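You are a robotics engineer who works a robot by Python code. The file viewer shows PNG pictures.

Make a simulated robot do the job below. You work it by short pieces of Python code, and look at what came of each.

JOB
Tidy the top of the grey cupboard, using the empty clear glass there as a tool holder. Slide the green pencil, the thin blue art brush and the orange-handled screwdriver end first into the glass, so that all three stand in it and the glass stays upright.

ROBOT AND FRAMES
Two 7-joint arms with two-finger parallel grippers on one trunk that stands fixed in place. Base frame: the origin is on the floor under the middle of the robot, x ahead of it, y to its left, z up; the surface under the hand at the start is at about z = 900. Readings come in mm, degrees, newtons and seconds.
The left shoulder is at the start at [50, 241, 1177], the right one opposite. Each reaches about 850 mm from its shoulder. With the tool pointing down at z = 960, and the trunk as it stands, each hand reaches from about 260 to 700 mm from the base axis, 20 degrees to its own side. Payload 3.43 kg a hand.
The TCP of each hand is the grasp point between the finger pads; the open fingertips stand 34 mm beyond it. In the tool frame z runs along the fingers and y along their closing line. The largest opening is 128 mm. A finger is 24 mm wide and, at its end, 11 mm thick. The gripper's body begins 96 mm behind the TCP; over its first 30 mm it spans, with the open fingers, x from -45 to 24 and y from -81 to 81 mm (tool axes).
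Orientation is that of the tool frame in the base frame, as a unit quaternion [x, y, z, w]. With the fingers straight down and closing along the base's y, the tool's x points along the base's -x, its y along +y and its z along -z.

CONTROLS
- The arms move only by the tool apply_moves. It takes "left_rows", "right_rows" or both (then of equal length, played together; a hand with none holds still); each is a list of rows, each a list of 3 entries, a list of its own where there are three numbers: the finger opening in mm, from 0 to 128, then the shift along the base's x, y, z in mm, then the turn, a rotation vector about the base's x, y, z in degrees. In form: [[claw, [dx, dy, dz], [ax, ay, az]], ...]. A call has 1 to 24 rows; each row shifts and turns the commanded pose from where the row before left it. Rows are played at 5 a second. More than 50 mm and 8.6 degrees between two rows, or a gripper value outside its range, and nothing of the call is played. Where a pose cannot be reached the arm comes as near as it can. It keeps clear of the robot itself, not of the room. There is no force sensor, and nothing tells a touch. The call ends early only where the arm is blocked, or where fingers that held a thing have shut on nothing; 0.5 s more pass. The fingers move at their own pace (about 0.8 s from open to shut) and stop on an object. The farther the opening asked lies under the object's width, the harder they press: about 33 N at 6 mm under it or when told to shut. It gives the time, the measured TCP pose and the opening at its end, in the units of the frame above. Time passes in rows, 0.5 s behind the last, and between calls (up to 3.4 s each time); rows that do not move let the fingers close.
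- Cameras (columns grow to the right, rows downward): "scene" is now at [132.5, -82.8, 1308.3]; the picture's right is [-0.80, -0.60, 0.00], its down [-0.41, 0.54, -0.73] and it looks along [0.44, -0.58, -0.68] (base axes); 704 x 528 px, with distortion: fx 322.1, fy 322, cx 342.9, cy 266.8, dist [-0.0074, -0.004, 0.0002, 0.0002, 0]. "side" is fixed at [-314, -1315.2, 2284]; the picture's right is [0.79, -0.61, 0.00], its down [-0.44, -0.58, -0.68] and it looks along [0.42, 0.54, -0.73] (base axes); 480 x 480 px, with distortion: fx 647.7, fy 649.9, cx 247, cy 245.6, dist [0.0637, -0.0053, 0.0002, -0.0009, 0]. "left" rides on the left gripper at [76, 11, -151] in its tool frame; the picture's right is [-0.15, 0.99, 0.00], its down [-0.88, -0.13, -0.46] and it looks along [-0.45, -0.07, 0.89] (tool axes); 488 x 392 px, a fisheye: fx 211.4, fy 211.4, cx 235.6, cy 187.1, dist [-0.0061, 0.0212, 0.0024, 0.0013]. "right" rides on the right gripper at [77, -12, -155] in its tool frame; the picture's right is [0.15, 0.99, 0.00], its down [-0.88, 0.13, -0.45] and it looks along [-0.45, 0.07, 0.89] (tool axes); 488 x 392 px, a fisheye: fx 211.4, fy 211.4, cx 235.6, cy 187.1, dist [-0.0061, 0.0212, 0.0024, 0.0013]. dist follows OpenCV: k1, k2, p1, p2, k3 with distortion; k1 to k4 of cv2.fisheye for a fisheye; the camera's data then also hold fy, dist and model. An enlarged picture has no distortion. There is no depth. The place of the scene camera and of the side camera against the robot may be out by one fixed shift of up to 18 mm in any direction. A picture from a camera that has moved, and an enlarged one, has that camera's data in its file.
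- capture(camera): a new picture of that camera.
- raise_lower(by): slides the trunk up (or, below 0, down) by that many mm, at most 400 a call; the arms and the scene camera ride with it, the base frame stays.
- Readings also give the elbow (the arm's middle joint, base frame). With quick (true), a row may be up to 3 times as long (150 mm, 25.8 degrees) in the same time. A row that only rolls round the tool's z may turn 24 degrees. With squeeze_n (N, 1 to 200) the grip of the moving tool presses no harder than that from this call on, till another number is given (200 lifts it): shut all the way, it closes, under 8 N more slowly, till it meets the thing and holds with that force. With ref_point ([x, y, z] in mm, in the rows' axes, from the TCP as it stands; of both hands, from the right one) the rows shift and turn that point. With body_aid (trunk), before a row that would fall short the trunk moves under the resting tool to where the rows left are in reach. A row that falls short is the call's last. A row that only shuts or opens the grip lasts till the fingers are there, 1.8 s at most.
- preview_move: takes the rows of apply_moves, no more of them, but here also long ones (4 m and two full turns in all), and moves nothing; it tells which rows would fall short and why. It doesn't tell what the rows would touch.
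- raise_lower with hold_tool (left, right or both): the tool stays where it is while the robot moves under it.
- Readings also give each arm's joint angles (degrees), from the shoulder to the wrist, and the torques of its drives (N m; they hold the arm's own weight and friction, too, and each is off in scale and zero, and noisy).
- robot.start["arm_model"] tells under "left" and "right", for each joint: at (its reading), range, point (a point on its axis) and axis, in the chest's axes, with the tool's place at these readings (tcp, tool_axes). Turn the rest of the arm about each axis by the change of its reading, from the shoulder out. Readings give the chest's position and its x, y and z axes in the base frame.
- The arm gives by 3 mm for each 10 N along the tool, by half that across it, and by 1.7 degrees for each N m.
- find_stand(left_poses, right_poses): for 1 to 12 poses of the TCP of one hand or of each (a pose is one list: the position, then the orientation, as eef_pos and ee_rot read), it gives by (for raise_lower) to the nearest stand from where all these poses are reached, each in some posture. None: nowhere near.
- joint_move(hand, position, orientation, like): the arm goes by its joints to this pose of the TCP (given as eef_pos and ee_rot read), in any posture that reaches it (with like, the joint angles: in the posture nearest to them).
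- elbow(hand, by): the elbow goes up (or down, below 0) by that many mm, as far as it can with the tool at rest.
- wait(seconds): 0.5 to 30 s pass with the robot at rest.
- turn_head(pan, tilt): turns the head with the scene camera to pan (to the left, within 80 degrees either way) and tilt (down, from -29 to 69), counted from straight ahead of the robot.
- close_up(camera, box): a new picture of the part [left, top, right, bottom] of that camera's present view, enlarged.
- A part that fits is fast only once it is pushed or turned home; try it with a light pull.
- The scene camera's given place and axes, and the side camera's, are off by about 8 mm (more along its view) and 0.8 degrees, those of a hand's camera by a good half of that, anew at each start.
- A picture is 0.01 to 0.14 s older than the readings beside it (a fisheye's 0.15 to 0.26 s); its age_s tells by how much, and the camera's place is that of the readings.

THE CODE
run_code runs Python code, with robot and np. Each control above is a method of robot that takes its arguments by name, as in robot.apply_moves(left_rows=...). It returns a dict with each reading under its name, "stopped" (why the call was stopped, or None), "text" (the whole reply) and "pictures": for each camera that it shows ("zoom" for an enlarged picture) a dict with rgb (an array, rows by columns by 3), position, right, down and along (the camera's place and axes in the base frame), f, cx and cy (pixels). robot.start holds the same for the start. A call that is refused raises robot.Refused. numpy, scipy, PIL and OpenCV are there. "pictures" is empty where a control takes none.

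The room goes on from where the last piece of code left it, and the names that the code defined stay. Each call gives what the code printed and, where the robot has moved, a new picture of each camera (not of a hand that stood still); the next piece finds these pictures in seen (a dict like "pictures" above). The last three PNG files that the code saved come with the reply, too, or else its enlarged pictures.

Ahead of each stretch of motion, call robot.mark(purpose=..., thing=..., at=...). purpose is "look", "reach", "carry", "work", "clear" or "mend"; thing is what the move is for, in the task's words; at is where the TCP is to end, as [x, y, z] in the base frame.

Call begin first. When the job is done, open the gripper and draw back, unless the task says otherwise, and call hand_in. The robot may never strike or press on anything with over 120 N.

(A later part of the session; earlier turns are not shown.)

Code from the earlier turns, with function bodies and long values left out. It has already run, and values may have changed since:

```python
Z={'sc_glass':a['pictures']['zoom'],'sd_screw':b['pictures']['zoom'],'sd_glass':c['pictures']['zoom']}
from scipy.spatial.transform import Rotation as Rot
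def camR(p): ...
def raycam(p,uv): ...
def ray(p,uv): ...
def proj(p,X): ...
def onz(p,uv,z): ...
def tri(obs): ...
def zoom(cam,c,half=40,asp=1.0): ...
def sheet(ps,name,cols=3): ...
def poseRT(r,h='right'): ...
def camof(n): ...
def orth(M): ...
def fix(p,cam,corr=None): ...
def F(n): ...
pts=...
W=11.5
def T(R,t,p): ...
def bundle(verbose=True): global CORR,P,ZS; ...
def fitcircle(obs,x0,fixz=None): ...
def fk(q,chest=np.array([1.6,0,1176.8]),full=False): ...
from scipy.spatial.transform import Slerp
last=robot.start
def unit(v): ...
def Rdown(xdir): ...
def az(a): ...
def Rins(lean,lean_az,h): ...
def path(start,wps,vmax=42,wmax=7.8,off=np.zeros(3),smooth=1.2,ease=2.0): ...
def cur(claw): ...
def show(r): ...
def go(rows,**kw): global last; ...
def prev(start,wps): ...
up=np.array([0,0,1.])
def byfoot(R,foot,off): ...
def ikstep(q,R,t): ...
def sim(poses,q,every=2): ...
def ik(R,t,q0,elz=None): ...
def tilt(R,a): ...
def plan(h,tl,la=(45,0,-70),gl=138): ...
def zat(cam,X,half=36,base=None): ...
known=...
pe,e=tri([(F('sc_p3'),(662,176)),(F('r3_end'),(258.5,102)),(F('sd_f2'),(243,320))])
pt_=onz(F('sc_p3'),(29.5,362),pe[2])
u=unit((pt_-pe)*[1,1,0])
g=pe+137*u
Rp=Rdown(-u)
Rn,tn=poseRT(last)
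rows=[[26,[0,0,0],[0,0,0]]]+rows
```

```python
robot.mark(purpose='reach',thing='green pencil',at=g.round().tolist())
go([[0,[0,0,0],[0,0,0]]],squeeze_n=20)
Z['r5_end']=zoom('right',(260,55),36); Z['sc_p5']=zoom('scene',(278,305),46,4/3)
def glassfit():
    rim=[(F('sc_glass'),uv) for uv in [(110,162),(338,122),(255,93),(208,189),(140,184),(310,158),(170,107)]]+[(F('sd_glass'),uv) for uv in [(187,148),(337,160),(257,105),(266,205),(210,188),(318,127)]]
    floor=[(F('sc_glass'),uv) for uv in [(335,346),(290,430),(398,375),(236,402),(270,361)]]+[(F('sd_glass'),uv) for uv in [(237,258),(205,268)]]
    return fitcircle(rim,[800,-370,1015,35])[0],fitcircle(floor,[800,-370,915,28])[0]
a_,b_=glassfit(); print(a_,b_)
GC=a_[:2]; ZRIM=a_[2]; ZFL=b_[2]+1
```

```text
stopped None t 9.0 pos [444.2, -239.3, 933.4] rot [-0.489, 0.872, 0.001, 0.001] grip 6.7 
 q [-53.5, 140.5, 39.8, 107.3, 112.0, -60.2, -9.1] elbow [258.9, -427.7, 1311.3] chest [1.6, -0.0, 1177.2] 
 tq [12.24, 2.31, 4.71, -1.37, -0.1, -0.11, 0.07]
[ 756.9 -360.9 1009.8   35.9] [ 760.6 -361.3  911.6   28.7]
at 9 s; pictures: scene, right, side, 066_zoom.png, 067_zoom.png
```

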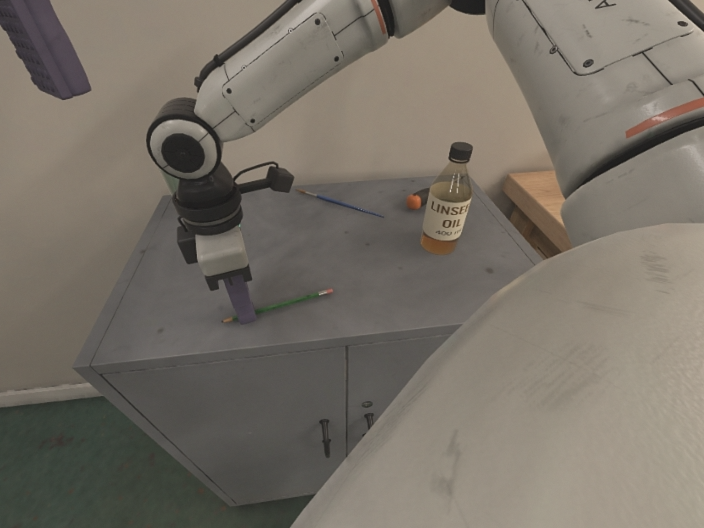

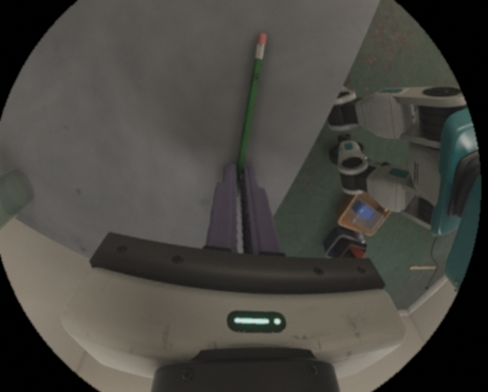

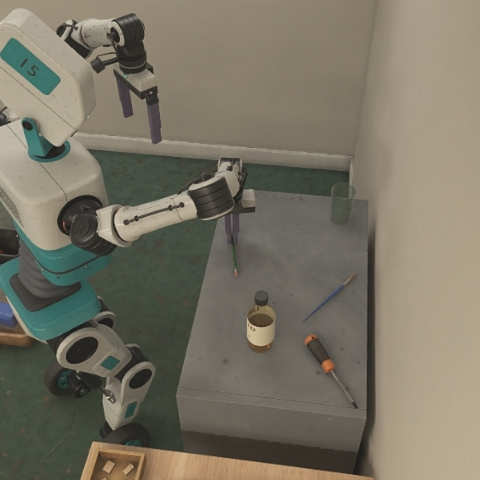

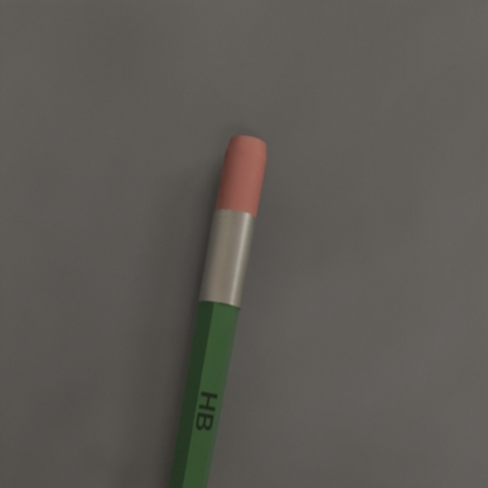

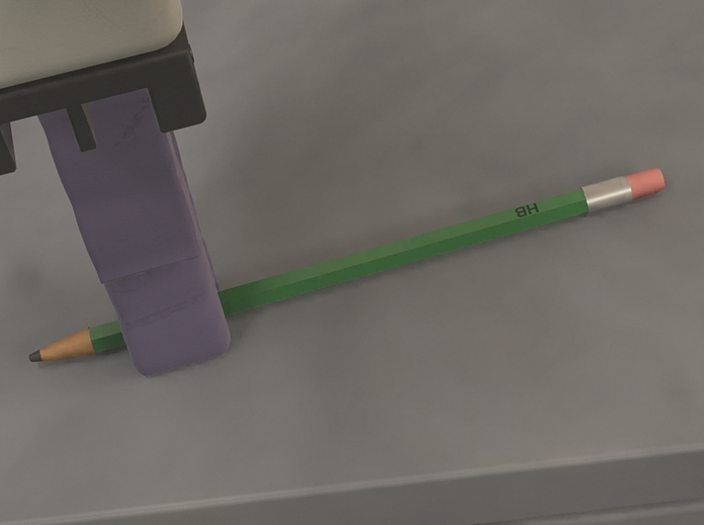

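```python
Rn,tn=poseRT(last)
pe,e=tri([(F('sc_p5'),(663,178)),(F('r5_end'),(248,138))]); off=Rn.T@(pe-tn); print(pe,e,off)
h=-3; LA=45
def G(z,r=0,a=0): return np.append(GC,z)+r*az(a)
Ra=Rins(15,LA-10,h); ta=byfoot(Ra,G(ZRIM+22,8,LA),off)
Rm=Slerp([0,1],Rot.from_matrix([Rn,Ra]))(0.78).as_matrix(); tm=byfoot(Rm,G(ZRIM+40,-85,5),off)
wps=[(Rn,tn+45*up+[8,-5,0],0),(Rm,tm,0),(Ra,ta,0)]
rows,poses=path(cur(0),wps)
for p in poses: print(p[1].round(),(p[1]+p[0]@off).round())
Rb=Rins(25,LA,h); tb=byfoot(Rb,G(ZFL+3,-20,LA),off)
print(robot.preview_move(right_rows=rows)['text']); prev(cur(0),wps+[(Rb,tb,0)])
sim(poses,last['right_joint angles'],3)
```

```text
[ 371.5 -355.3  904.8] [0.5 0.5] [137.    1.5  28.2]
[ 444. -239.  933.] [ 372. -355.  905.]
[ 446. -240.  944.] [ 373. -356.  915.]
[ 456. -245.  970.] [ 382. -359.  938.]
[ 477. -253.  997.] [ 401. -363.  956.]
[ 504. -261. 1019.] [ 427. -365.  966.]
[ 532. -271. 1041.] [ 454. -366.  974.]
[ 559. -280. 1063.] [ 484. -367.  983.]
[ 587. -289. 1084.] [ 515. -367.  993.]
[ 614. -298. 1106.] [ 548. -367. 1004.]
[ 641. -307. 1128.] [ 583. -367. 1016.]
[ 669. -316. 1149.] [ 619. -368. 1029.]
[ 695. -324. 1167.] [ 656. -367. 1040.]
[ 720. -329. 1175.] [ 692. -364. 1042.]
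[ 742. -332. 1174.] [ 727. -360. 1037.]
[ 759. -334. 1171.] [ 754. -356. 1033.]
[ 764. -335. 1170.] [ 763. -355. 1032.]
every row is in reach
every row is in reach
0 [ 444. -239.  933.] [-53. 140.  40. 108. 112. -60.  -9.] el [ 259. -429. 1312.] wr [ 444. -240. 1169.]
3 [ 477. -253.  997.] [-47. 137.  42. 104. 115. -64. -11.] el [ 233. -444. 1327.] wr [ 453. -263. 1232.]
6 [ 559. -280. 1063.] [-42. 131.  42. 100. 108. -54.  -4.] el [ 207. -465. 1326.] wr [ 458. -309. 1274.]
9 [ 641. -307. 1128.] [-42. 131.  42.  94.  97. -39.  10.] el [ 205. -466. 1327.] wr [ 473. -336. 1291.]
12 [ 720. -329. 1175.] [-47. 135.  41.  86.  65. -25.  48.] el [ 230. -450. 1322.] wr [ 505. -339. 1272.]
15 [ 764. -335. 1170.] [-65. 135.  58.  81.  26. -31.  81.] el [ 265. -449. 1266.] wr [ 533. -323. 1219.]
at 9 s; pictures: scene, side
```

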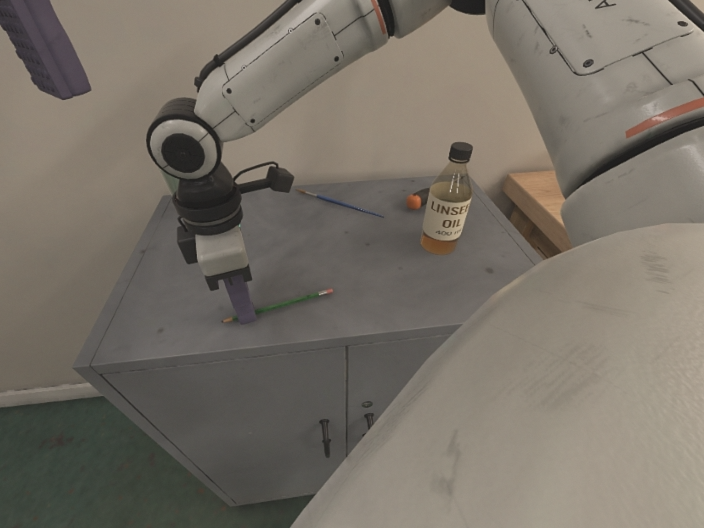

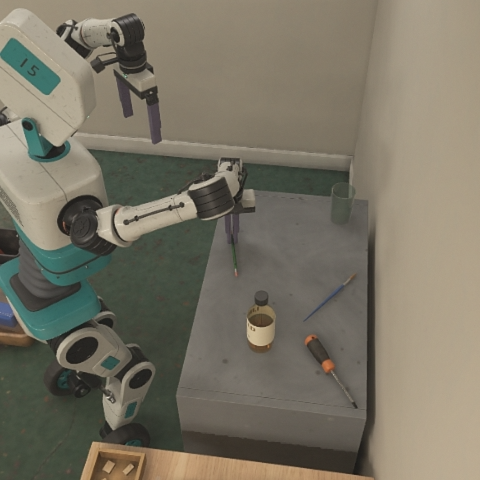

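```python
robot.mark(purpose='carry',thing='green pencil',at=tb.round().tolist())
go(rows); print('aim',ta)
Rn,tn=poseRT(last)
Z['r6']=zat('right',G(ZRIM-5),50); Z['sc_6']=zat('scene',G(ZRIM),44); Z['sd_6']=zat('side',G(ZRIM+10),40)
for n in ['r6','sc_6','sd_6']: print(n,proj(F(n),[tn+Rn@off,G(ZRIM)]).round().tolist())
```

```text
stopped None t 12.5 pos [765.9, -337.2, 1170.9] rot [-0.042, 0.776, -0.07, 0.625] grip 6.8 
 q [-64.5, 135.5, 56.8, 80.0, 26.0, -30.9, 81.4] elbow [265.2, -445.4, 1266.5] chest [1.7, -0.1, 1177.2] 
 tq [16.15, 2.43, 6.03, -1.4, -0.66, -0.06, 0.0]
aim [ 764.  -335.  1170.1]
r6 [[196.0, 239.0], [223.0, 105.0]]
sc_6 [[307.0, 193.0], [353.0, 263.0]]
sd_6 [[250.0, 210.0], [238.0, 255.0]]
at 12 s; pictures: scene, right, side, 074_zoom.png, 076_zoom.png, 078_zoom.png
```

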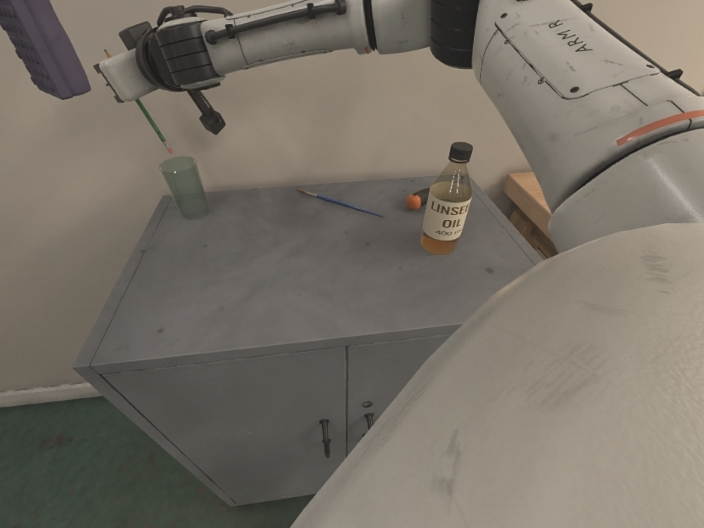

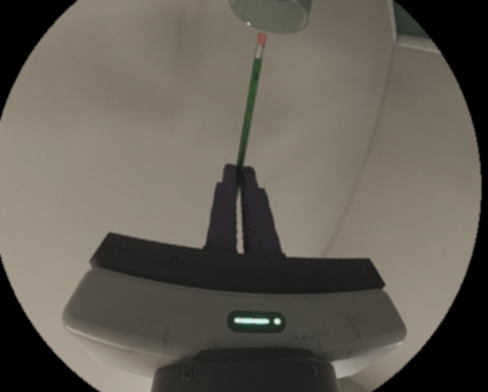

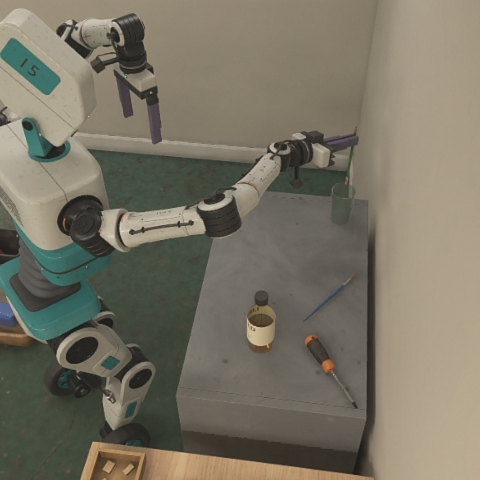

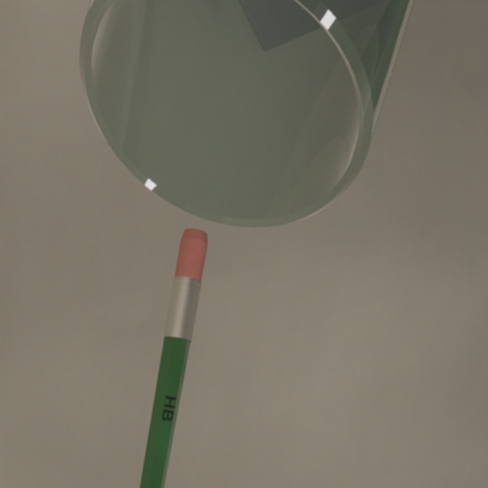

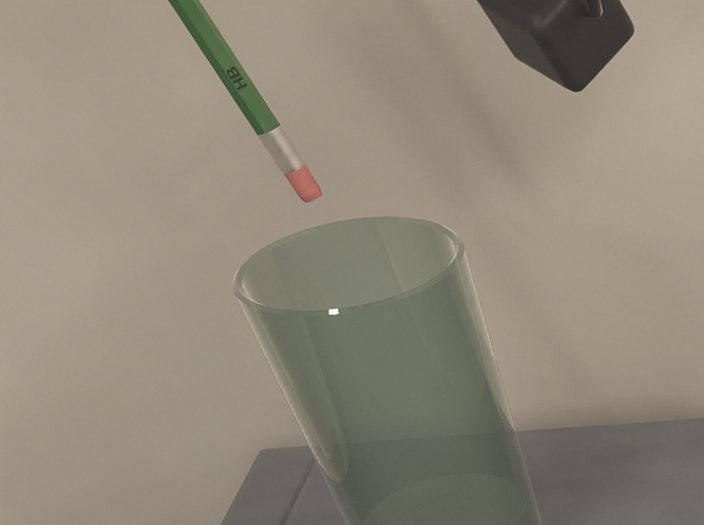

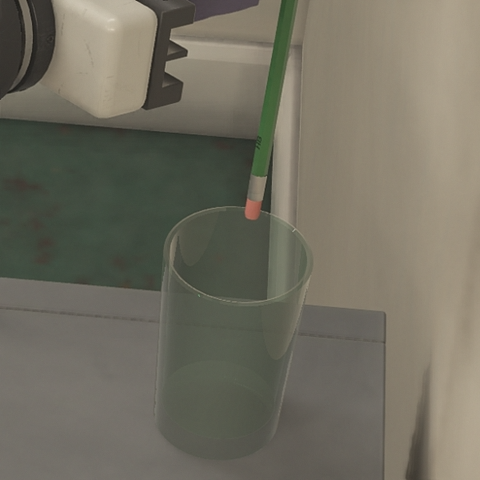

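```python
pe,e=tri([(F('sc_6'),(314,198)),(F('sd_6'),(252,215)),(F('r6'),(196,231))]); print(pe,e,tn+Rn@off)
pe2,e=tri([(F('sc_6'),(314,198)),(F('sd_6'),(252,215))]); print(pe2,e)
print(fitcircle([(F('r6'),uv) for uv in [(80,60),(100,134),(150,189),(255,227),(330,204),(373,125),(352,45)]],[757,-361,1010,36],ZRIM))
print(fitcircle([(F('sc_6'),uv) for uv in [(233,285),(465,247),(385,216),(334,313)]]+[(F('sd_6'),uv) for uv in [(163,250),(314,261),(235,206),(243,306)]],[757,-361,1010,36]))
```

```text
[ 764.2 -359.4 1030.5] [0.5 0.4 0.8] [ 764.  -358.3 1032.7]
[ 764.1 -359.9 1030.4] [0.1 0.1]
(array([ 761.4, -360.3, 1009.8,   35.7]), array([-0.1,  0.2,  0. ,  0.1, -0.2,  0.1,  0. ,  0. ]))
(array([ 757.5, -360.8, 1009.5,   35.9]), array([ 0.1, -0.3,  0.1, -0.3,  0.2,  0.1, -0.3,  0.3]))
at 12 s; pictures: none, as the robot has not moved
```

```python
GC=np.array([757.5,-360.8]); off=Rn.T@(pe-tn); print(off)
tb=byfoot(Rb,G(ZFL+3,-20,LA),off)
robot.mark(purpose='carry',thing='green pencil',at=tb.round().tolist())
rows,poses=path(cur(0),[(Rb,tb,0,.55)])
print(robot.preview_move(right_rows=rows)['text'])
go(rows); print('aim',tb)
Rn,tn=poseRT(last); print(tn+Rn@off-G(ZFL))
Z['r7']=zat('right',G(ZRIM-35),75); Z['sc_7']=zat('scene',G(ZRIM-25),44); Z['sd_7']=zat('side',G(ZRIM-10),40)
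```

```text
[139.1   0.7  28.9]
every row is in reach
stopped None t 14.4 pos [757.3, -329.9, 1048.9] rot [-0.107, 0.798, -0.107, 0.583] grip 6.8 
 q [-66.6, 142.3, 38.6, 80.3, 8.6, -29.5, 103.4] elbow [289.3, -421.1, 1261.7] chest [1.6, -0.0, 1176.9] 
 tq [15.5, 2.8, 5.86, -2.94, -0.42, -0.67, 0.01]
aim [ 757.4 -332.5 1050.5]
[-14.  -10.9   1.2]
at 14 s; pictures: scene, right, side, 083_zoom.png, 085_zoom.png, 087_zoom.png
```

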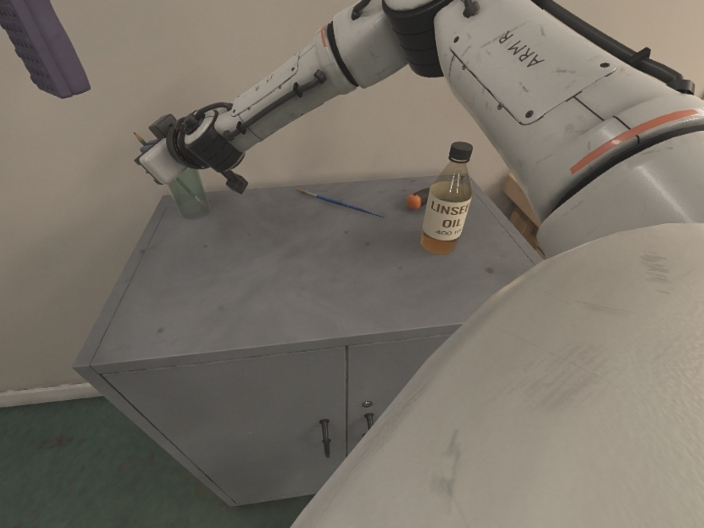

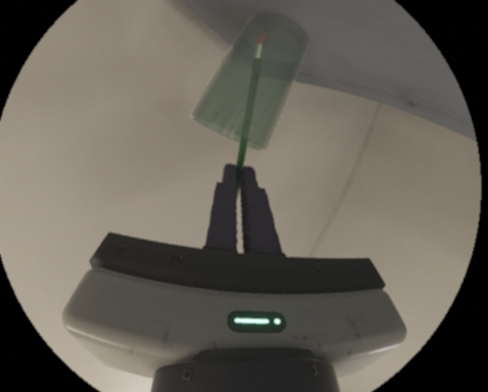

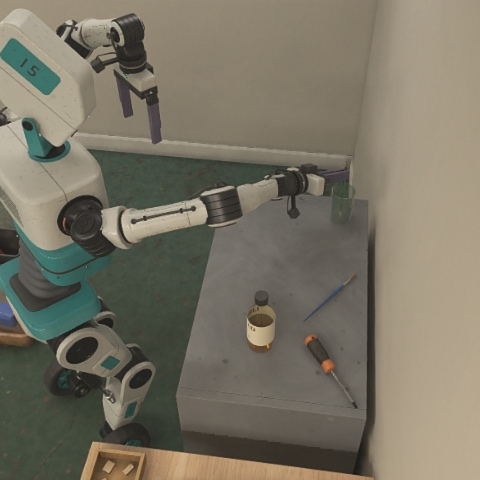

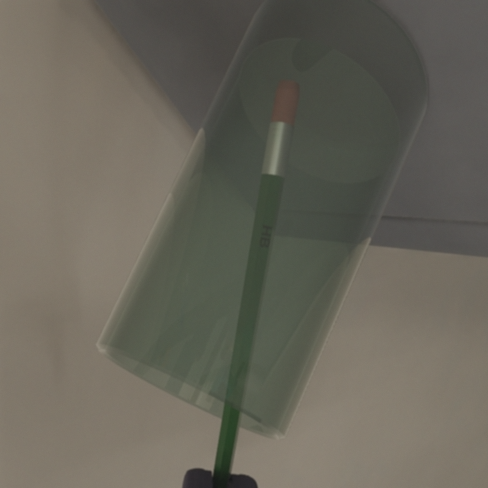

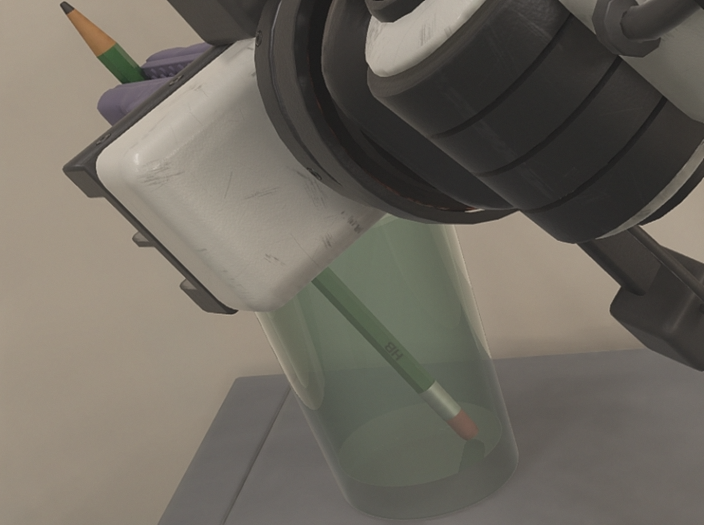

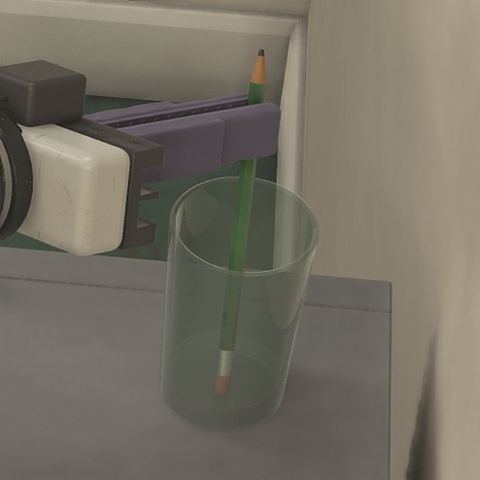

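```python
print(tri([(F('sc_7'),(472,435)),(F('sd_7'),(221,391)),(F('r7'),(288,83))]))
Z['sc_b8']=robot.close_up(camera='scene',box=[285,160,405,250])['pictures']['zoom']
print(proj(F('sc_b8'),[P['btip'],P['bend']]))
ub=unit((P['btip']-P['bend'])*[1,1,0]); ZT=900.3
def bgrasp(tl,gl=138):
    Rg=tilt(Rdown(-ub),-tl); gp=P['bend']+gl*ub; gp[2]=ZT+12*np.sin(np.radians(tl)); return Rg,gp-34*Rg[:,2]
for tl in (4,6,8):
    Rg,gb=bgrasp(tl)
    wps=[(Rn,tn-50*Rn[:,2]+12*up,24),(Rg,gb+60*up,28),(Rg,gb+25*up,28)]
    rows,poses=path(cur(24),wps+[(Rg,gb,28)])
    print(tl,len(rows),robot.preview_move(right_rows=rows)['text'])
    sim(poses,last['right_joint angles'],5)
```

```text
(array([ 744. , -372.6,  916.5]), array([1., 1., 2.]))
[[ 65.  170.8]
 [577.  331.5]]
4 14 every row is in reach
0 [ 757. -330. 1049.] [-67. 142.  39.  81.   8. -30. 103.] el [ 289. -422. 1263.] wr [ 532. -319. 1119.]
5 [ 664. -396. 1052.] [-39. 148.   5.  93.  47.  -9.  87.] el [ 233. -404. 1370.] wr [ 477. -385. 1195.]
10 [ 579. -526. 1008.] [-57. 166. -40.  61.  40.  58. 120.] el [ 309. -327. 1329.] wr [ 516. -524. 1236.]
14 [ 553. -566.  935.] [-72. 158. -40.  41.  37.  69. 125.] el [ 325. -369. 1249.] wr [ 536. -568. 1170.]
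6 14 every row is in reach
0 [ 757. -330. 1049.] [-67. 142.  39.  81.   8. -30. 103.] el [ 289. -422. 1263.] wr [ 532. -319. 1119.]
5 [ 664. -396. 1053.] [-39. 146.   6.  93.  45. -10.  87.] el [ 230. -411. 1366.] wr [ 475. -385. 1193.]
10 [ 577. -527. 1009.] [-55. 166. -39.  63.  41.  56. 118.] el [ 304. -329. 1334.] wr [ 509. -526. 1234.]
14 [ 552. -566.  935.] [-70. 158. -40.  46.  38.  66. 123.] el [ 323. -368. 1260.] wr [ 527. -570. 1170.]
8 14 every row is in reach
0 [ 757. -330. 1049.] [-67. 142.  39.  81.   8. -30. 103.] el [ 289. -422. 1263.] wr [ 532. -319. 1119.]
5 [ 664. -396. 1053.] [-39. 145.   7.  94.  44. -11.  87.] el [ 228. -417. 1362.] wr [ 473. -385. 1191.]
10 [ 576. -528. 1009.] [-54. 165. -38.  65.  41.  54. 117.] el [ 300. -332. 1340.] wr [ 502. -527. 1233.]
14 [ 550. -566.  936.] [-68. 158. -39.  49.  38.  63. 121.] el [ 320. -368. 1269.] wr [ 518. -571. 1169.]
at 14 s; pictures: scene, side, 089_zoom.png
```

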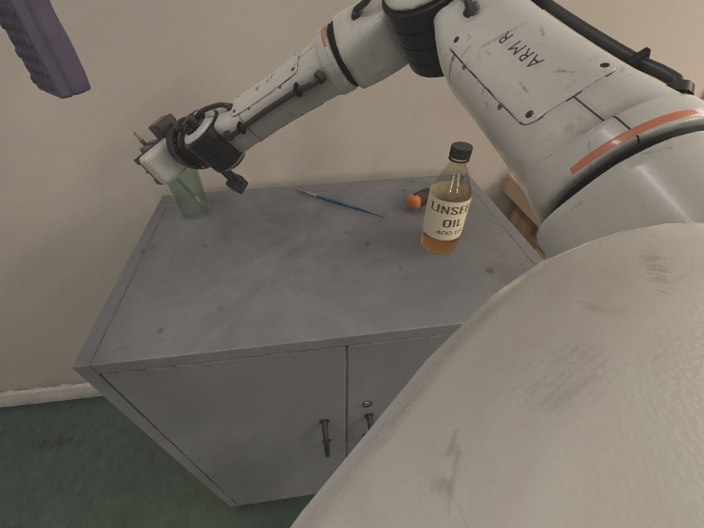

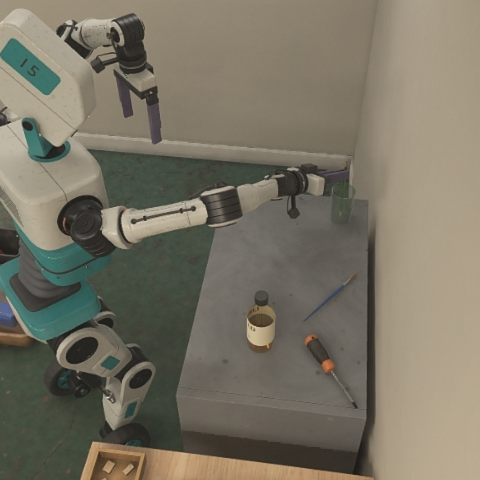

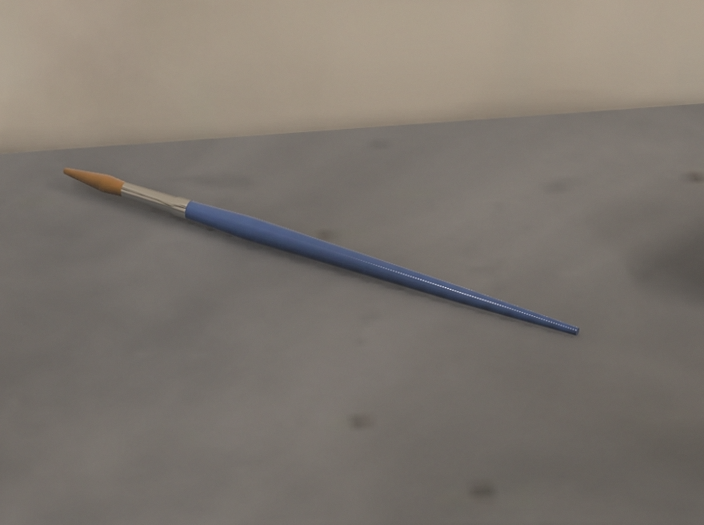

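```python
Rg,gb=bgrasp(7)
wps=[(tilt(Rn,6),tn-55*Rn[:,2]+12*up,24),(Rins(52,-2,-8),np.array([635,-410,1050.]),26),(Rg,gb+55*up,28),(Rg,gb+22*up,28)]
print(Rn[:,2]*100,wps[0][0][:,2]*100)
rows,poses=path(cur(24),wps+[(Rg,gb,28)])
print(len(rows),robot.preview_move(right_rows=rows)['text'])
sim(poses,last['right_joint angles'],1)
for p in poses[:7]: print((p[1]+p[0]@[12,0,34]-G(ZRIM)).round())
```

```text
[ 95.4  -4.6 -29.7] [ 91.7  -7.7 -39. ]
14 every row is in reach
0 [ 757. -330. 1049.] [-67. 142.  39.  81.   8. -30. 103.] el [ 289. -422. 1263.] wr [ 532. -319. 1119.]
1 [ 749. -329. 1054.] [-64. 142.  37.  84.  11. -31. 102.] el [ 284. -424. 1273.] wr [ 525. -317. 1127.]
2 [ 724. -330. 1066.] [-56. 141.  32.  90.  19. -31.  98.] el [ 268. -426. 1300.] wr [ 504. -314. 1152.]
3 [ 699. -339. 1071.] [-49. 142.  26.  94.  32. -29.  93.] el [ 252. -423. 1329.] wr [ 489. -319. 1176.]
4 [ 681. -355. 1068.] [-43. 146.  18.  95.  46. -23.  88.] el [ 241. -411. 1355.] wr [ 484. -332. 1195.]
5 [ 666. -374. 1062.] [-38. 154.   6.  93.  67. -13.  80.] el [ 240. -377. 1384.] wr [ 484. -350. 1211.]
6 [ 650. -393. 1056.] [-39. 142.  16.  91.  93. -24.  47.] el [ 223. -426. 1358.] wr [ 486. -370. 1224.]
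7 [ 633. -416. 1047.] [-40. 137.  20.  87. 106. -33.  31.] el [ 214. -448. 1342.] wr [ 490. -398. 1234.]
8 [ 616. -445. 1036.] [-42. 132.  23.  82. 113. -42.  17.] el [ 208. -465. 1324.] wr [ 495. -433. 1239.]
9 [ 598. -479. 1024.] [-45. 129.  26.  75. 119. -51.   4.] el [ 208. -476. 1307.] wr [ 501. -472. 1239.]
10 [ 580. -512. 1011.] [-50. 128.  29.  66. 124. -59.  -8.] el [ 215. -479. 1293.] wr [ 508. -510. 1236.]
11 [ 564. -542.  996.] [-55. 129.  30.  56. 128. -67. -18.] el [ 227. -477. 1278.] wr [ 516. -544. 1227.]
12 [ 553. -562.  972.] [-62. 130.  32.  49. 131. -70. -24.] el [ 241. -473. 1260.] wr [ 522. -566. 1206.]
13 [ 551. -566.  945.] [-66. 130.  32.  47. 132. -68. -26.] el [ 246. -473. 1247.] wr [ 523. -570. 1180.]
14 [ 551. -566.  936.] [-67. 130.  32.  47. 132. -67. -26.] el [ 247. -473. 1242.] wr [ 523. -570. 1170.]
[29. 26. 18.]
[19. 26. 22.]
[-7. 25. 33.]
[-33.  15.  36.]
[-54.  -0.  30.]
[-74. -18.  22.]
[-93. -36.  13.]
at 14 s; pictures: scene, side
```

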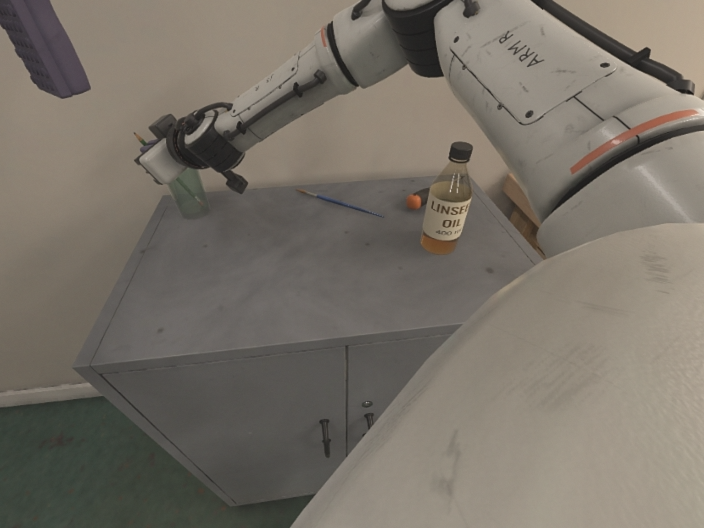

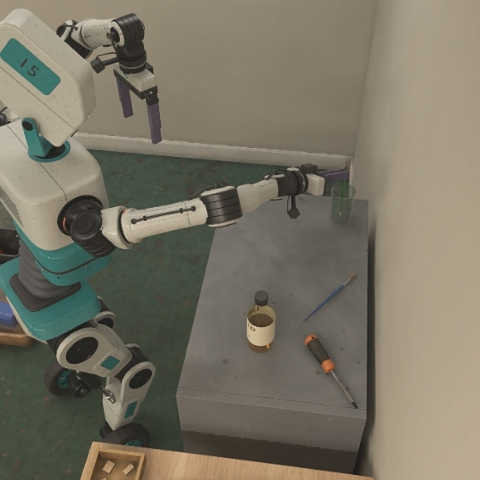

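```python
Z0=[0,0,0]
back=(tilt(Rn,5),tn-55*Rn[:,2]+12*up,24)
robot.mark(purpose='clear',thing='green pencil',at=back[1].round().tolist())
rows,_=path(cur(24),[back])
go([[24,Z0,Z0],[24,Z0,Z0]]+rows)
wps=[(Rins(52,-10,-17),np.array([632,-402,1054.]),26),(Rg,gb+55*up,28),(Rg,gb+20*up,28)]
rows,poses=path(cur(24),wps)
pv=robot.preview_move(right_rows=rows)['text']; print(pv)
qe=sim(poses,last['right_joint angles'],2)
if last['stopped'] is None and 'every row' in pv and qe[5]<0:
    robot.mark(purpose='reach',thing='thin blue art brush',at=gb.round().tolist())
    go(rows); print('aim',gb+20*up)
    Z['r9']=zoom('right',(238,178),50); Z['sc_9']=zat('scene',G(ZRIM-15),46); Z['sd_9']=zat('side',gb,40)
```

```text
stopped None t 16.5 pos [703.5, -327.6, 1077.4] rot [-0.103, 0.824, -0.114, 0.545] grip 24.6 
 q [-51.9, 140.3, 30.2, 95.2, 22.9, -33.2, 95.2] elbow [252.9, -430.4, 1316.9] chest [1.6, -0.1, 1176.9] 
 tq [13.61, 4.07, 4.99, -2.94, -0.45, -0.36, 0.06]
every row is in reach
0 [ 704. -328. 1077.] [-52. 140.  30.  95.  23. -33.  95.] el [ 254. -431. 1316.] wr [ 486. -310. 1167.]
2 [ 689. -342. 1073.] [-47. 142.  25.  96.  36. -31.  92.] el [ 247. -423. 1335.] wr [ 483. -315. 1183.]
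4 [ 661. -372. 1064.] [-39. 149.  14.  95.  69. -24.  78.] el [ 236. -396. 1373.] wr [ 483. -332. 1214.]
6 [ 632. -406. 1052.] [-38. 145.  15.  90. 102. -31.  47.] el [ 224. -417. 1366.] wr [ 491. -367. 1236.]
8 [ 601. -465. 1030.] [-42. 133.  22.  79. 116. -47.  16.] el [ 211. -463. 1326.] wr [ 499. -444. 1241.]
10 [ 569. -529. 1004.] [-52. 129.  28.  61. 127. -63. -11.] el [ 221. -476. 1289.] wr [ 512. -526. 1233.]
12 [ 551. -566.  965.] [-63. 130.  31.  47. 132. -71. -26.] el [ 244. -472. 1256.] wr [ 523. -570. 1200.]
13 [ 551. -566.  956.] [-64. 130.  31.  47. 132. -69. -26.] el [ 245. -472. 1252.] wr [ 523. -570. 1190.]
stopped None t 19.6 pos [551.0, -566.8, 956.0] rot [-0.073, 0.995, 0.006, 0.062] grip 27.7 
 q [-66.7, 128.1, 38.9, 46.7, 126.3, -71.4, -24.5] elbow [242.8, -474.5, 1242.7] chest [0.2, -0.5, 1178.1] 
 tq [14.0, 3.9, 3.59, -2.32, -0.09, 0.09, 0.12]
aim [ 551.  -566.1  955.5]
at 20 s; pictures: scene, right, side, 099_zoom.png, 101_zoom.png, 103_zoom.png
```

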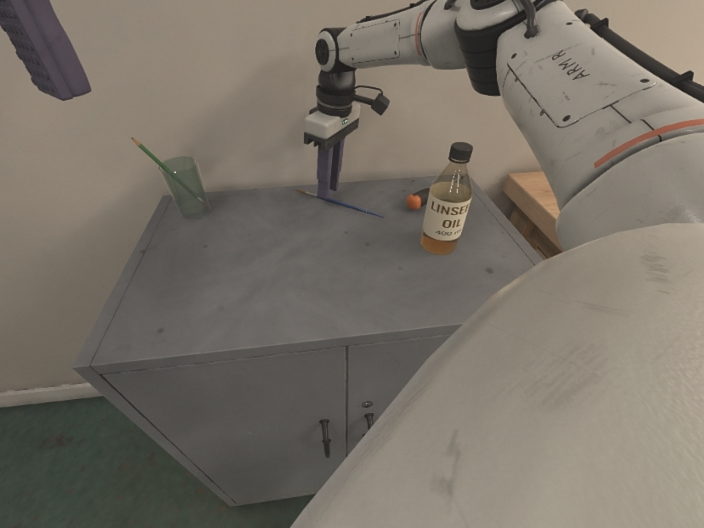

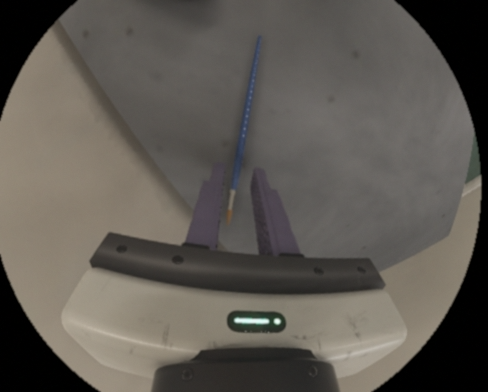

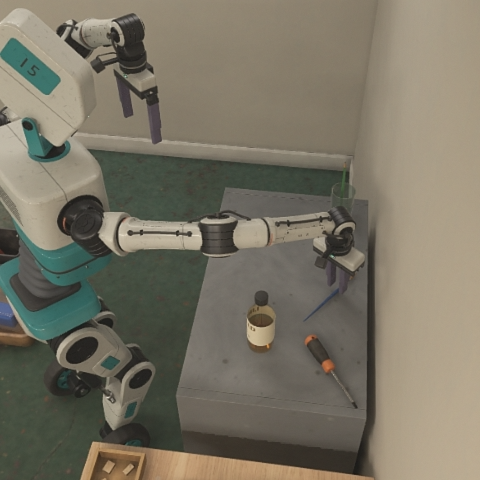

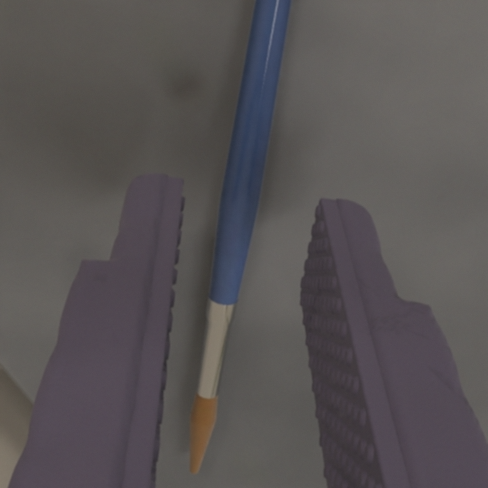

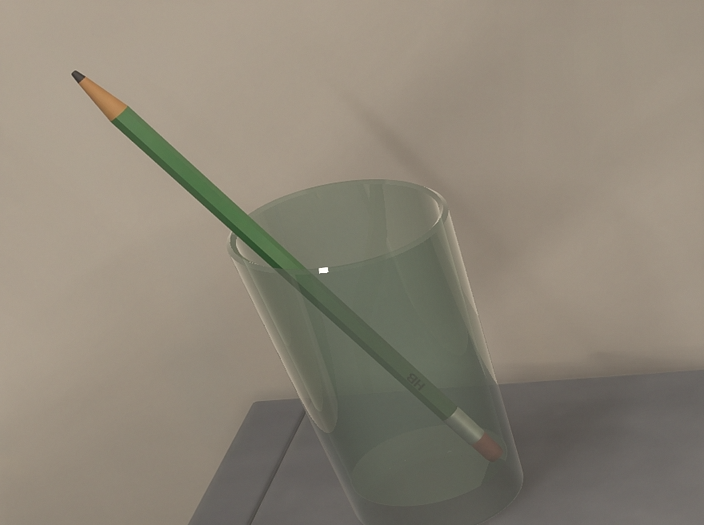

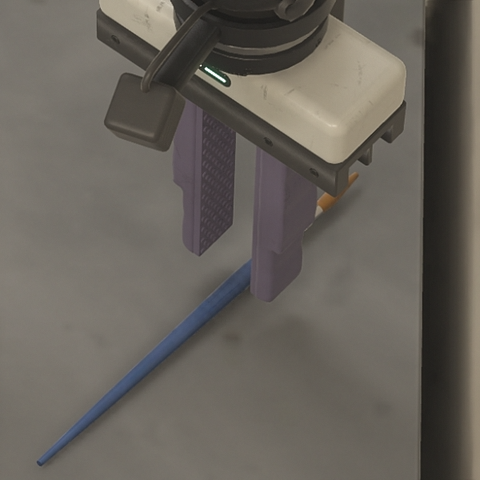

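```python
R9,t9=poseRT(last)
Z['r9_end']=zoom('right',(258,50),36); Z['r9_sp']=zoom('right',(343,76),36); Z['r9_sp2']=zoom('right',(108,36),36)
Z['sd_9g']=zoom('side',(342,192),40)
sheet([Z['r9_end'],Z['r9_sp'],Z['r9_sp2']],'a.png'); sheet([Z['sd_9g']],'b.png')
for n,ks in [('r9',['btip','bferr']),('r9_end',['bend']),('r9_sp',['spot1','spot2']),('r9_sp2',['spot4','spot5'])]:
    print(n,proj(F(n),[P[k] for k in ks]).round(1).tolist())
h_=last['right_grip_width']/2+.6
cor=np.array([[W,h_,34],[-W,h_,34],[W,-h_,34],[-W,-h_,34]])
print(proj(F('sd_9'),cor@R9.T+t9))
```

```text
r9 [[200.7, 468.3], [230.1, 298.4]]
r9_end [[253.5, 170.4]]
r9_sp [[134.5, 407.5], [317.7, 130.6]]
r9_sp2 [[316.4, 303.6], [437.3, 334.9]]
[[203.2 253.9]
 [235.9 221.7]
 [253.9 288.9]
 [286.6 256.2]]
at 20 s; pictures: a.png, b.png
```

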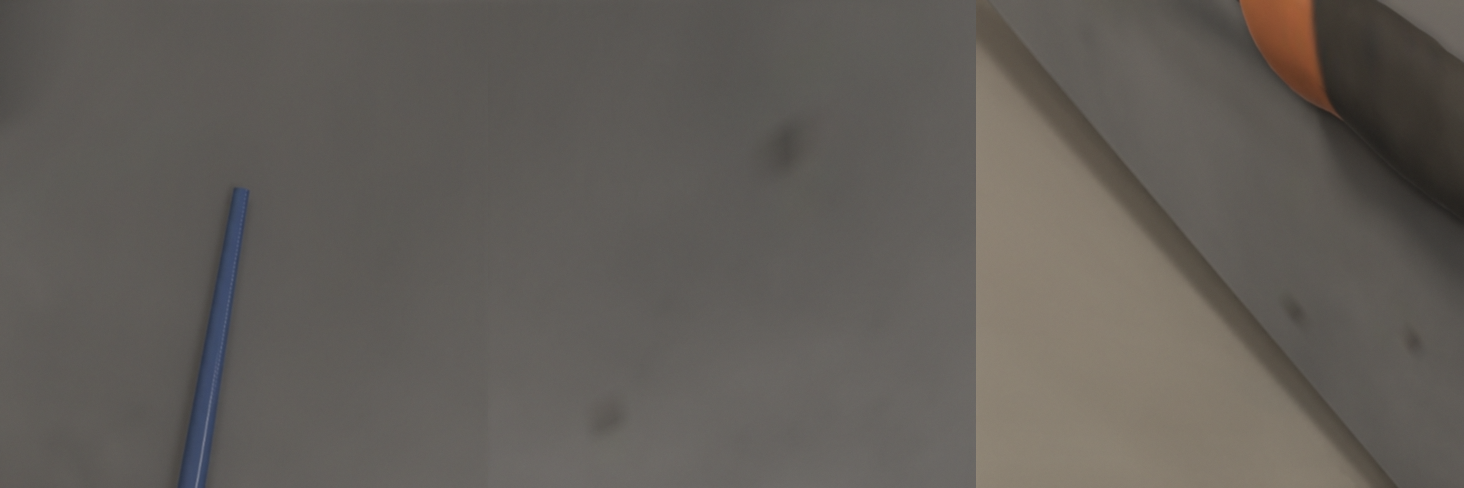

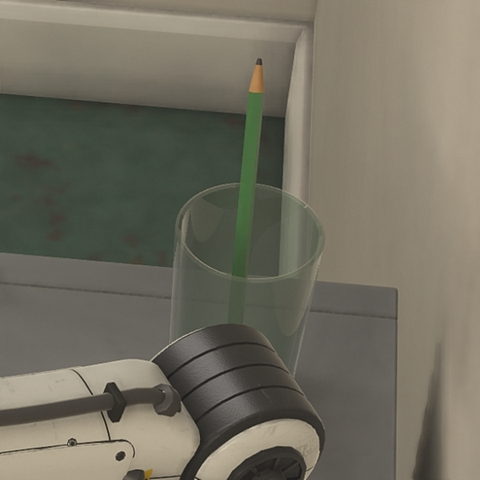

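```python
def handerr(obs):
    A=np.zeros((3,3));b=np.zeros(3);L=[]
    for n,uv,X in obs:
        o,d=ray(F(n),uv);M=np.eye(3)-np.outer(d,d);A+=M;b+=M@(X-o);L.append((M,X-o))
    dt=np.linalg.solve(A,b); return dt,np.array([np.linalg.norm(M@(v-dt)) for M,v in L])
o9=[('r9',(195,471),'btip'),('r9',(223,303),'bferr'),('r9_end',(241.5,189),'bend'),('r9_sp',(607-488,417),'spot1'),('r9_sp',(787-488,148),'spot2'),('r9_sp2',(1294-976,312),'spot4'),('r9_sp2',(1413-976,341),'spot5')]
print(handerr([(n,uv,P[k]) for n,uv,k in o9]))
o1=[(n,uv,P[k]) for k in pts for n,uv in pts[k] if n.startswith('r1')]
print(handerr(o1))
print('brush width',np.linalg.norm(onz(F('r9'),(226,168),904)-onz(F('r9'),(264,174),904)),onz(F('r9'),(245,171),904))
ptop,e=tri([(F('sc_9'),(73,73)),(F('sd_9g'),(260,59))]); print(ptop-G(ZFL),e, np.degrees(np.arctan2(*(ptop[:2]-GC)[::-1])))
pfoot=onz(F('sc_9'),(497,455),ZFL+2); print(pfoot-G(ZFL))
for n,uv,k in o9: pts[k].append((n,uv))
known+=[('sd_9',(199,256),T(R9,t9,(W,h_,34))),('sd_9',(232,224),T(R9,t9,(-W,h_,34)))]
bundle()
print(handerr([(n,uv,P[k]) for n,uv,k in o9]))
```

```text
(array([-2.8,  1.1,  1.4]), array([0.2, 0.1, 0.1, 0.5, 0.3, 0.1, 0.5]))
(array([-0.2,  0.4,  3.2]), array([0.1, 0.2, 0.1, 0.3, 0.3]))
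brush width 8.732212251287482 [ 548.9 -568.1  904. ]
[ 41.1  45.5 153.4] [0.5 0.5] 47.90484464373861
[-17.1 -17.6   2. ]
  res bend l0_a 2.5
  res spot2 l0_a 3.1
  res spot2 r1_spots 1.5
  res spot4 l0_a 2.4
  known r0_fR 1.4
  known r0_fR 1.3
  known sd_fing 1.6
  known sd_lfing 2.1
  known sd_lfing 1.4
  known sd_lfing 1.2
  known sc_f1 1.1
  known sd_f1 2.0
  known sd_f1 1.8
  known sd_9 1.0
scene [-3.69, 8.37, 17.82, -0.37, -0.73, 0.03]
side [-2.79, 5.84, 12.52, 0.13, -0.23, -0.12]
right [-2.1, -5.76, -8.05, -0.18, -0.05, -0.12]
left [3.26, -2.04, -4.06, -0.21, -0.73, 0.04]
surface 897.71 +- 0.96
ptip [ 423.9 -271.2  901.7] [0.7 0.7 1.3]
pend [ 334.4 -421.7  902. ] [0.5 0.6 1.2]
pferr [ 346.5 -401.4  903.3] [0.5 0.5 1.2]
btip [ 643.2 -553.3  904.3] [1.  0.5 1.2]
bend [ 420.6 -587.3  899. ] [0.6 0.5 1.1]
bferr [ 585.9 -562.1  903.5] [0.8 0.5 1.2]
stip [ 353.2 -853.5  905.3] [0.9 1.  1.5]
sneck [ 370.9 -747.2  913.3] [0.8 0.8 1.4]
shole [ 389.9 -656.5  929.3] [0.7 0.7 1.1]
cap [ 288.9 -571.  1089.8] [0.6 0.7 0.9]
spot1 [ 452.  -498.6  897.6] [0.5 0.5 1. ]
spot2 [ 397.3 -492.7  897.7] [0.6 0.5 1. ]
spot3 [ 347.7 -725.4  897.8] [0.8 0.8 1. ]
spot4 [ 447.6 -765.4  897.8] [0.7 0.7 1. ]
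spot5 [ 442.  -711.1  897.7] [0.7 0.6 1. ]
spotG [ 885.6 -354.1  897.6] [1.6 1.1 1. ]
spotS [ 355.1 -884.9  897.7] [0.9 1.  1. ]
(array([-0.3,  0.2,  0.4]), array([0.2, 0.1, 0.1, 0.4, 0.3, 0.2, 0.4]))
at 20 s; pictures: none, as the robot has not moved
```

```python
ub=unit((P['btip']-P['bend'])*[1,1,0]); ZT=899.0
Rg,gb=bgrasp(7,137); print(gb)
rows,poses=path(cur(28),[(Rg,gb,28,.5)])
pv=robot.preview_move(right_rows=rows)['text']; print(pv)
if 'every row' in pv:
    robot.mark(purpose='reach',thing='thin blue art brush',at=gb.round().tolist())
    go(rows)
    Z['r10']=zoom('right',(238,178),50); Z['sc_10']=zoom('scene',(340,195),44,4/3)
```

```text
[ 551.9 -567.2  934.2]
every row is in reach
stopped None t 20.9 pos [552.1, -568.2, 936.3] rot [-0.077, 0.995, 0.006, 0.063] grip 27.7 
 q [-66.9, 131.3, 28.7, 45.4, 136.5, -66.7, -28.5] elbow [254.8, -466.6, 1245.2] chest [0.1, -0.5, 1177.7] 
 tq [13.45, 4.22, 3.47, -2.99, -0.09, -0.09, 0.06]
at 21 s; pictures: scene, right, side, 111_zoom.png, 112_zoom.png
```

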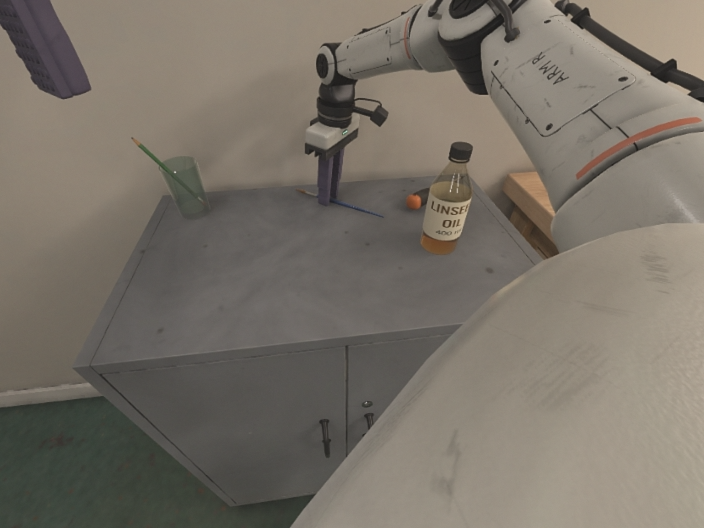

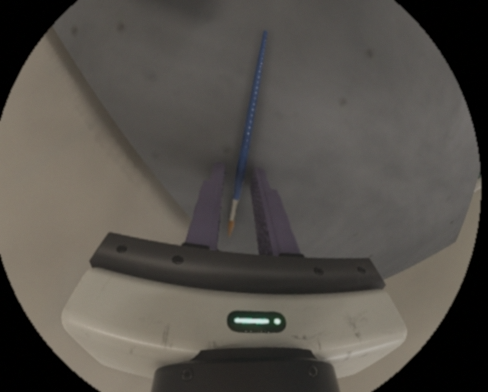

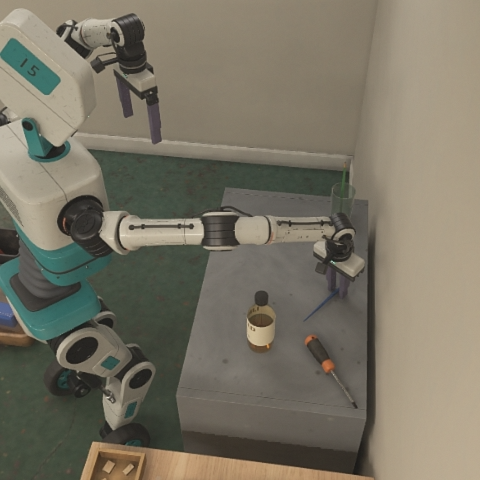

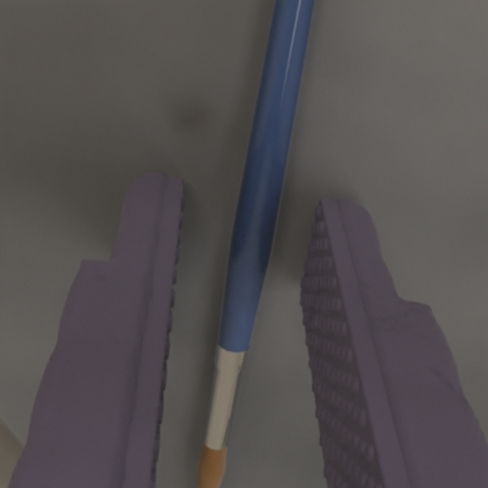

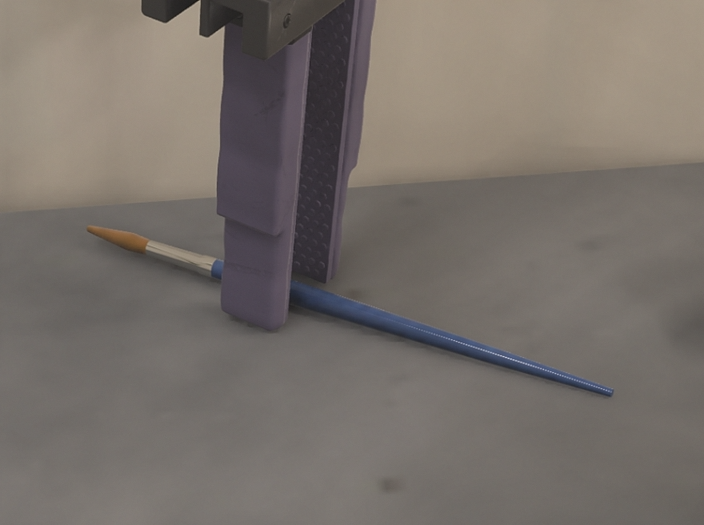

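```python
Rn,tn=poseRT(last); h_=last['right_grip_width']/2+.6
cs=F('sc_10'); cr=F('r10')
def pin(c,uv,X):
    o,d=ray(c,uv); v=X-o; c=dict(c); c['position']=o+(v-d*(v@d)); print('shift',v-d*(v@d)); return c
Xc=T(Rn,tn,(W,-h_,34))
cs=pin(cs,(327.5,284),Xc); cr=pin(cr,(183,178),Xc)
X,e=tri([(cs,(213,267)),(cr,(232.5,350))]); print(Rn.T@(X-tn),e)
# planes through the handle's axis
def plane(c,a,b):
    o,d1=ray(c,a);_,d2=ray(c,b);n=unit(np.cross(d1,d2));return n,n@o
n1,d1=plane(cs,(300,294),(400,326)); n2,d2=plane(cr,(232.5,349),(295,0))
for x in (-12,0,12):
    X=np.linalg.solve(np.array([n1,n2,Rn[:,0]]),[d1,d2,Rn[:,0]@tn+x]); print(Rn.T@(X-tn))
```

```text
shift [ 1.  -0.2  1.4]
shift [0.3 1.5 0.3]
[-29.3   2.   34.9] [0.6 0.6]
[-12.    1.8  32.7]
[-0.   1.7 31.6]
[12.   1.7 30.4]
at 21 s; pictures: none, as the robot has not moved
```

```python
go([[0,[0,0.8,-0.9],Z0],[0,Z0,Z0]],squeeze_n=18)
Z['r11']=zoom('right',(238,178),50); Z['r11_end']=zoom('right',(260,45),36); Z['sc_11']=zoom('scene',(340,195),44,4/3)
```

```text
stopped None t 21.7 pos [551.4, -567.7, 935.1] rot [-0.078, 0.995, 0.004, 0.061] grip 12.7 
 q [-66.7, 131.3, 28.6, 46.0, 136.3, -66.5, -28.1] elbow [252.9, -467.7, 1245.2] chest [-0.1, -0.2, 1177.7] 
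 tq [12.69, 4.87, 2.81, -2.81, -0.02, 0.01, 0.08]
at 22 s; pictures: scene, right, side, 115_zoom.png, 116_zoom.png, 117_zoom.png
```

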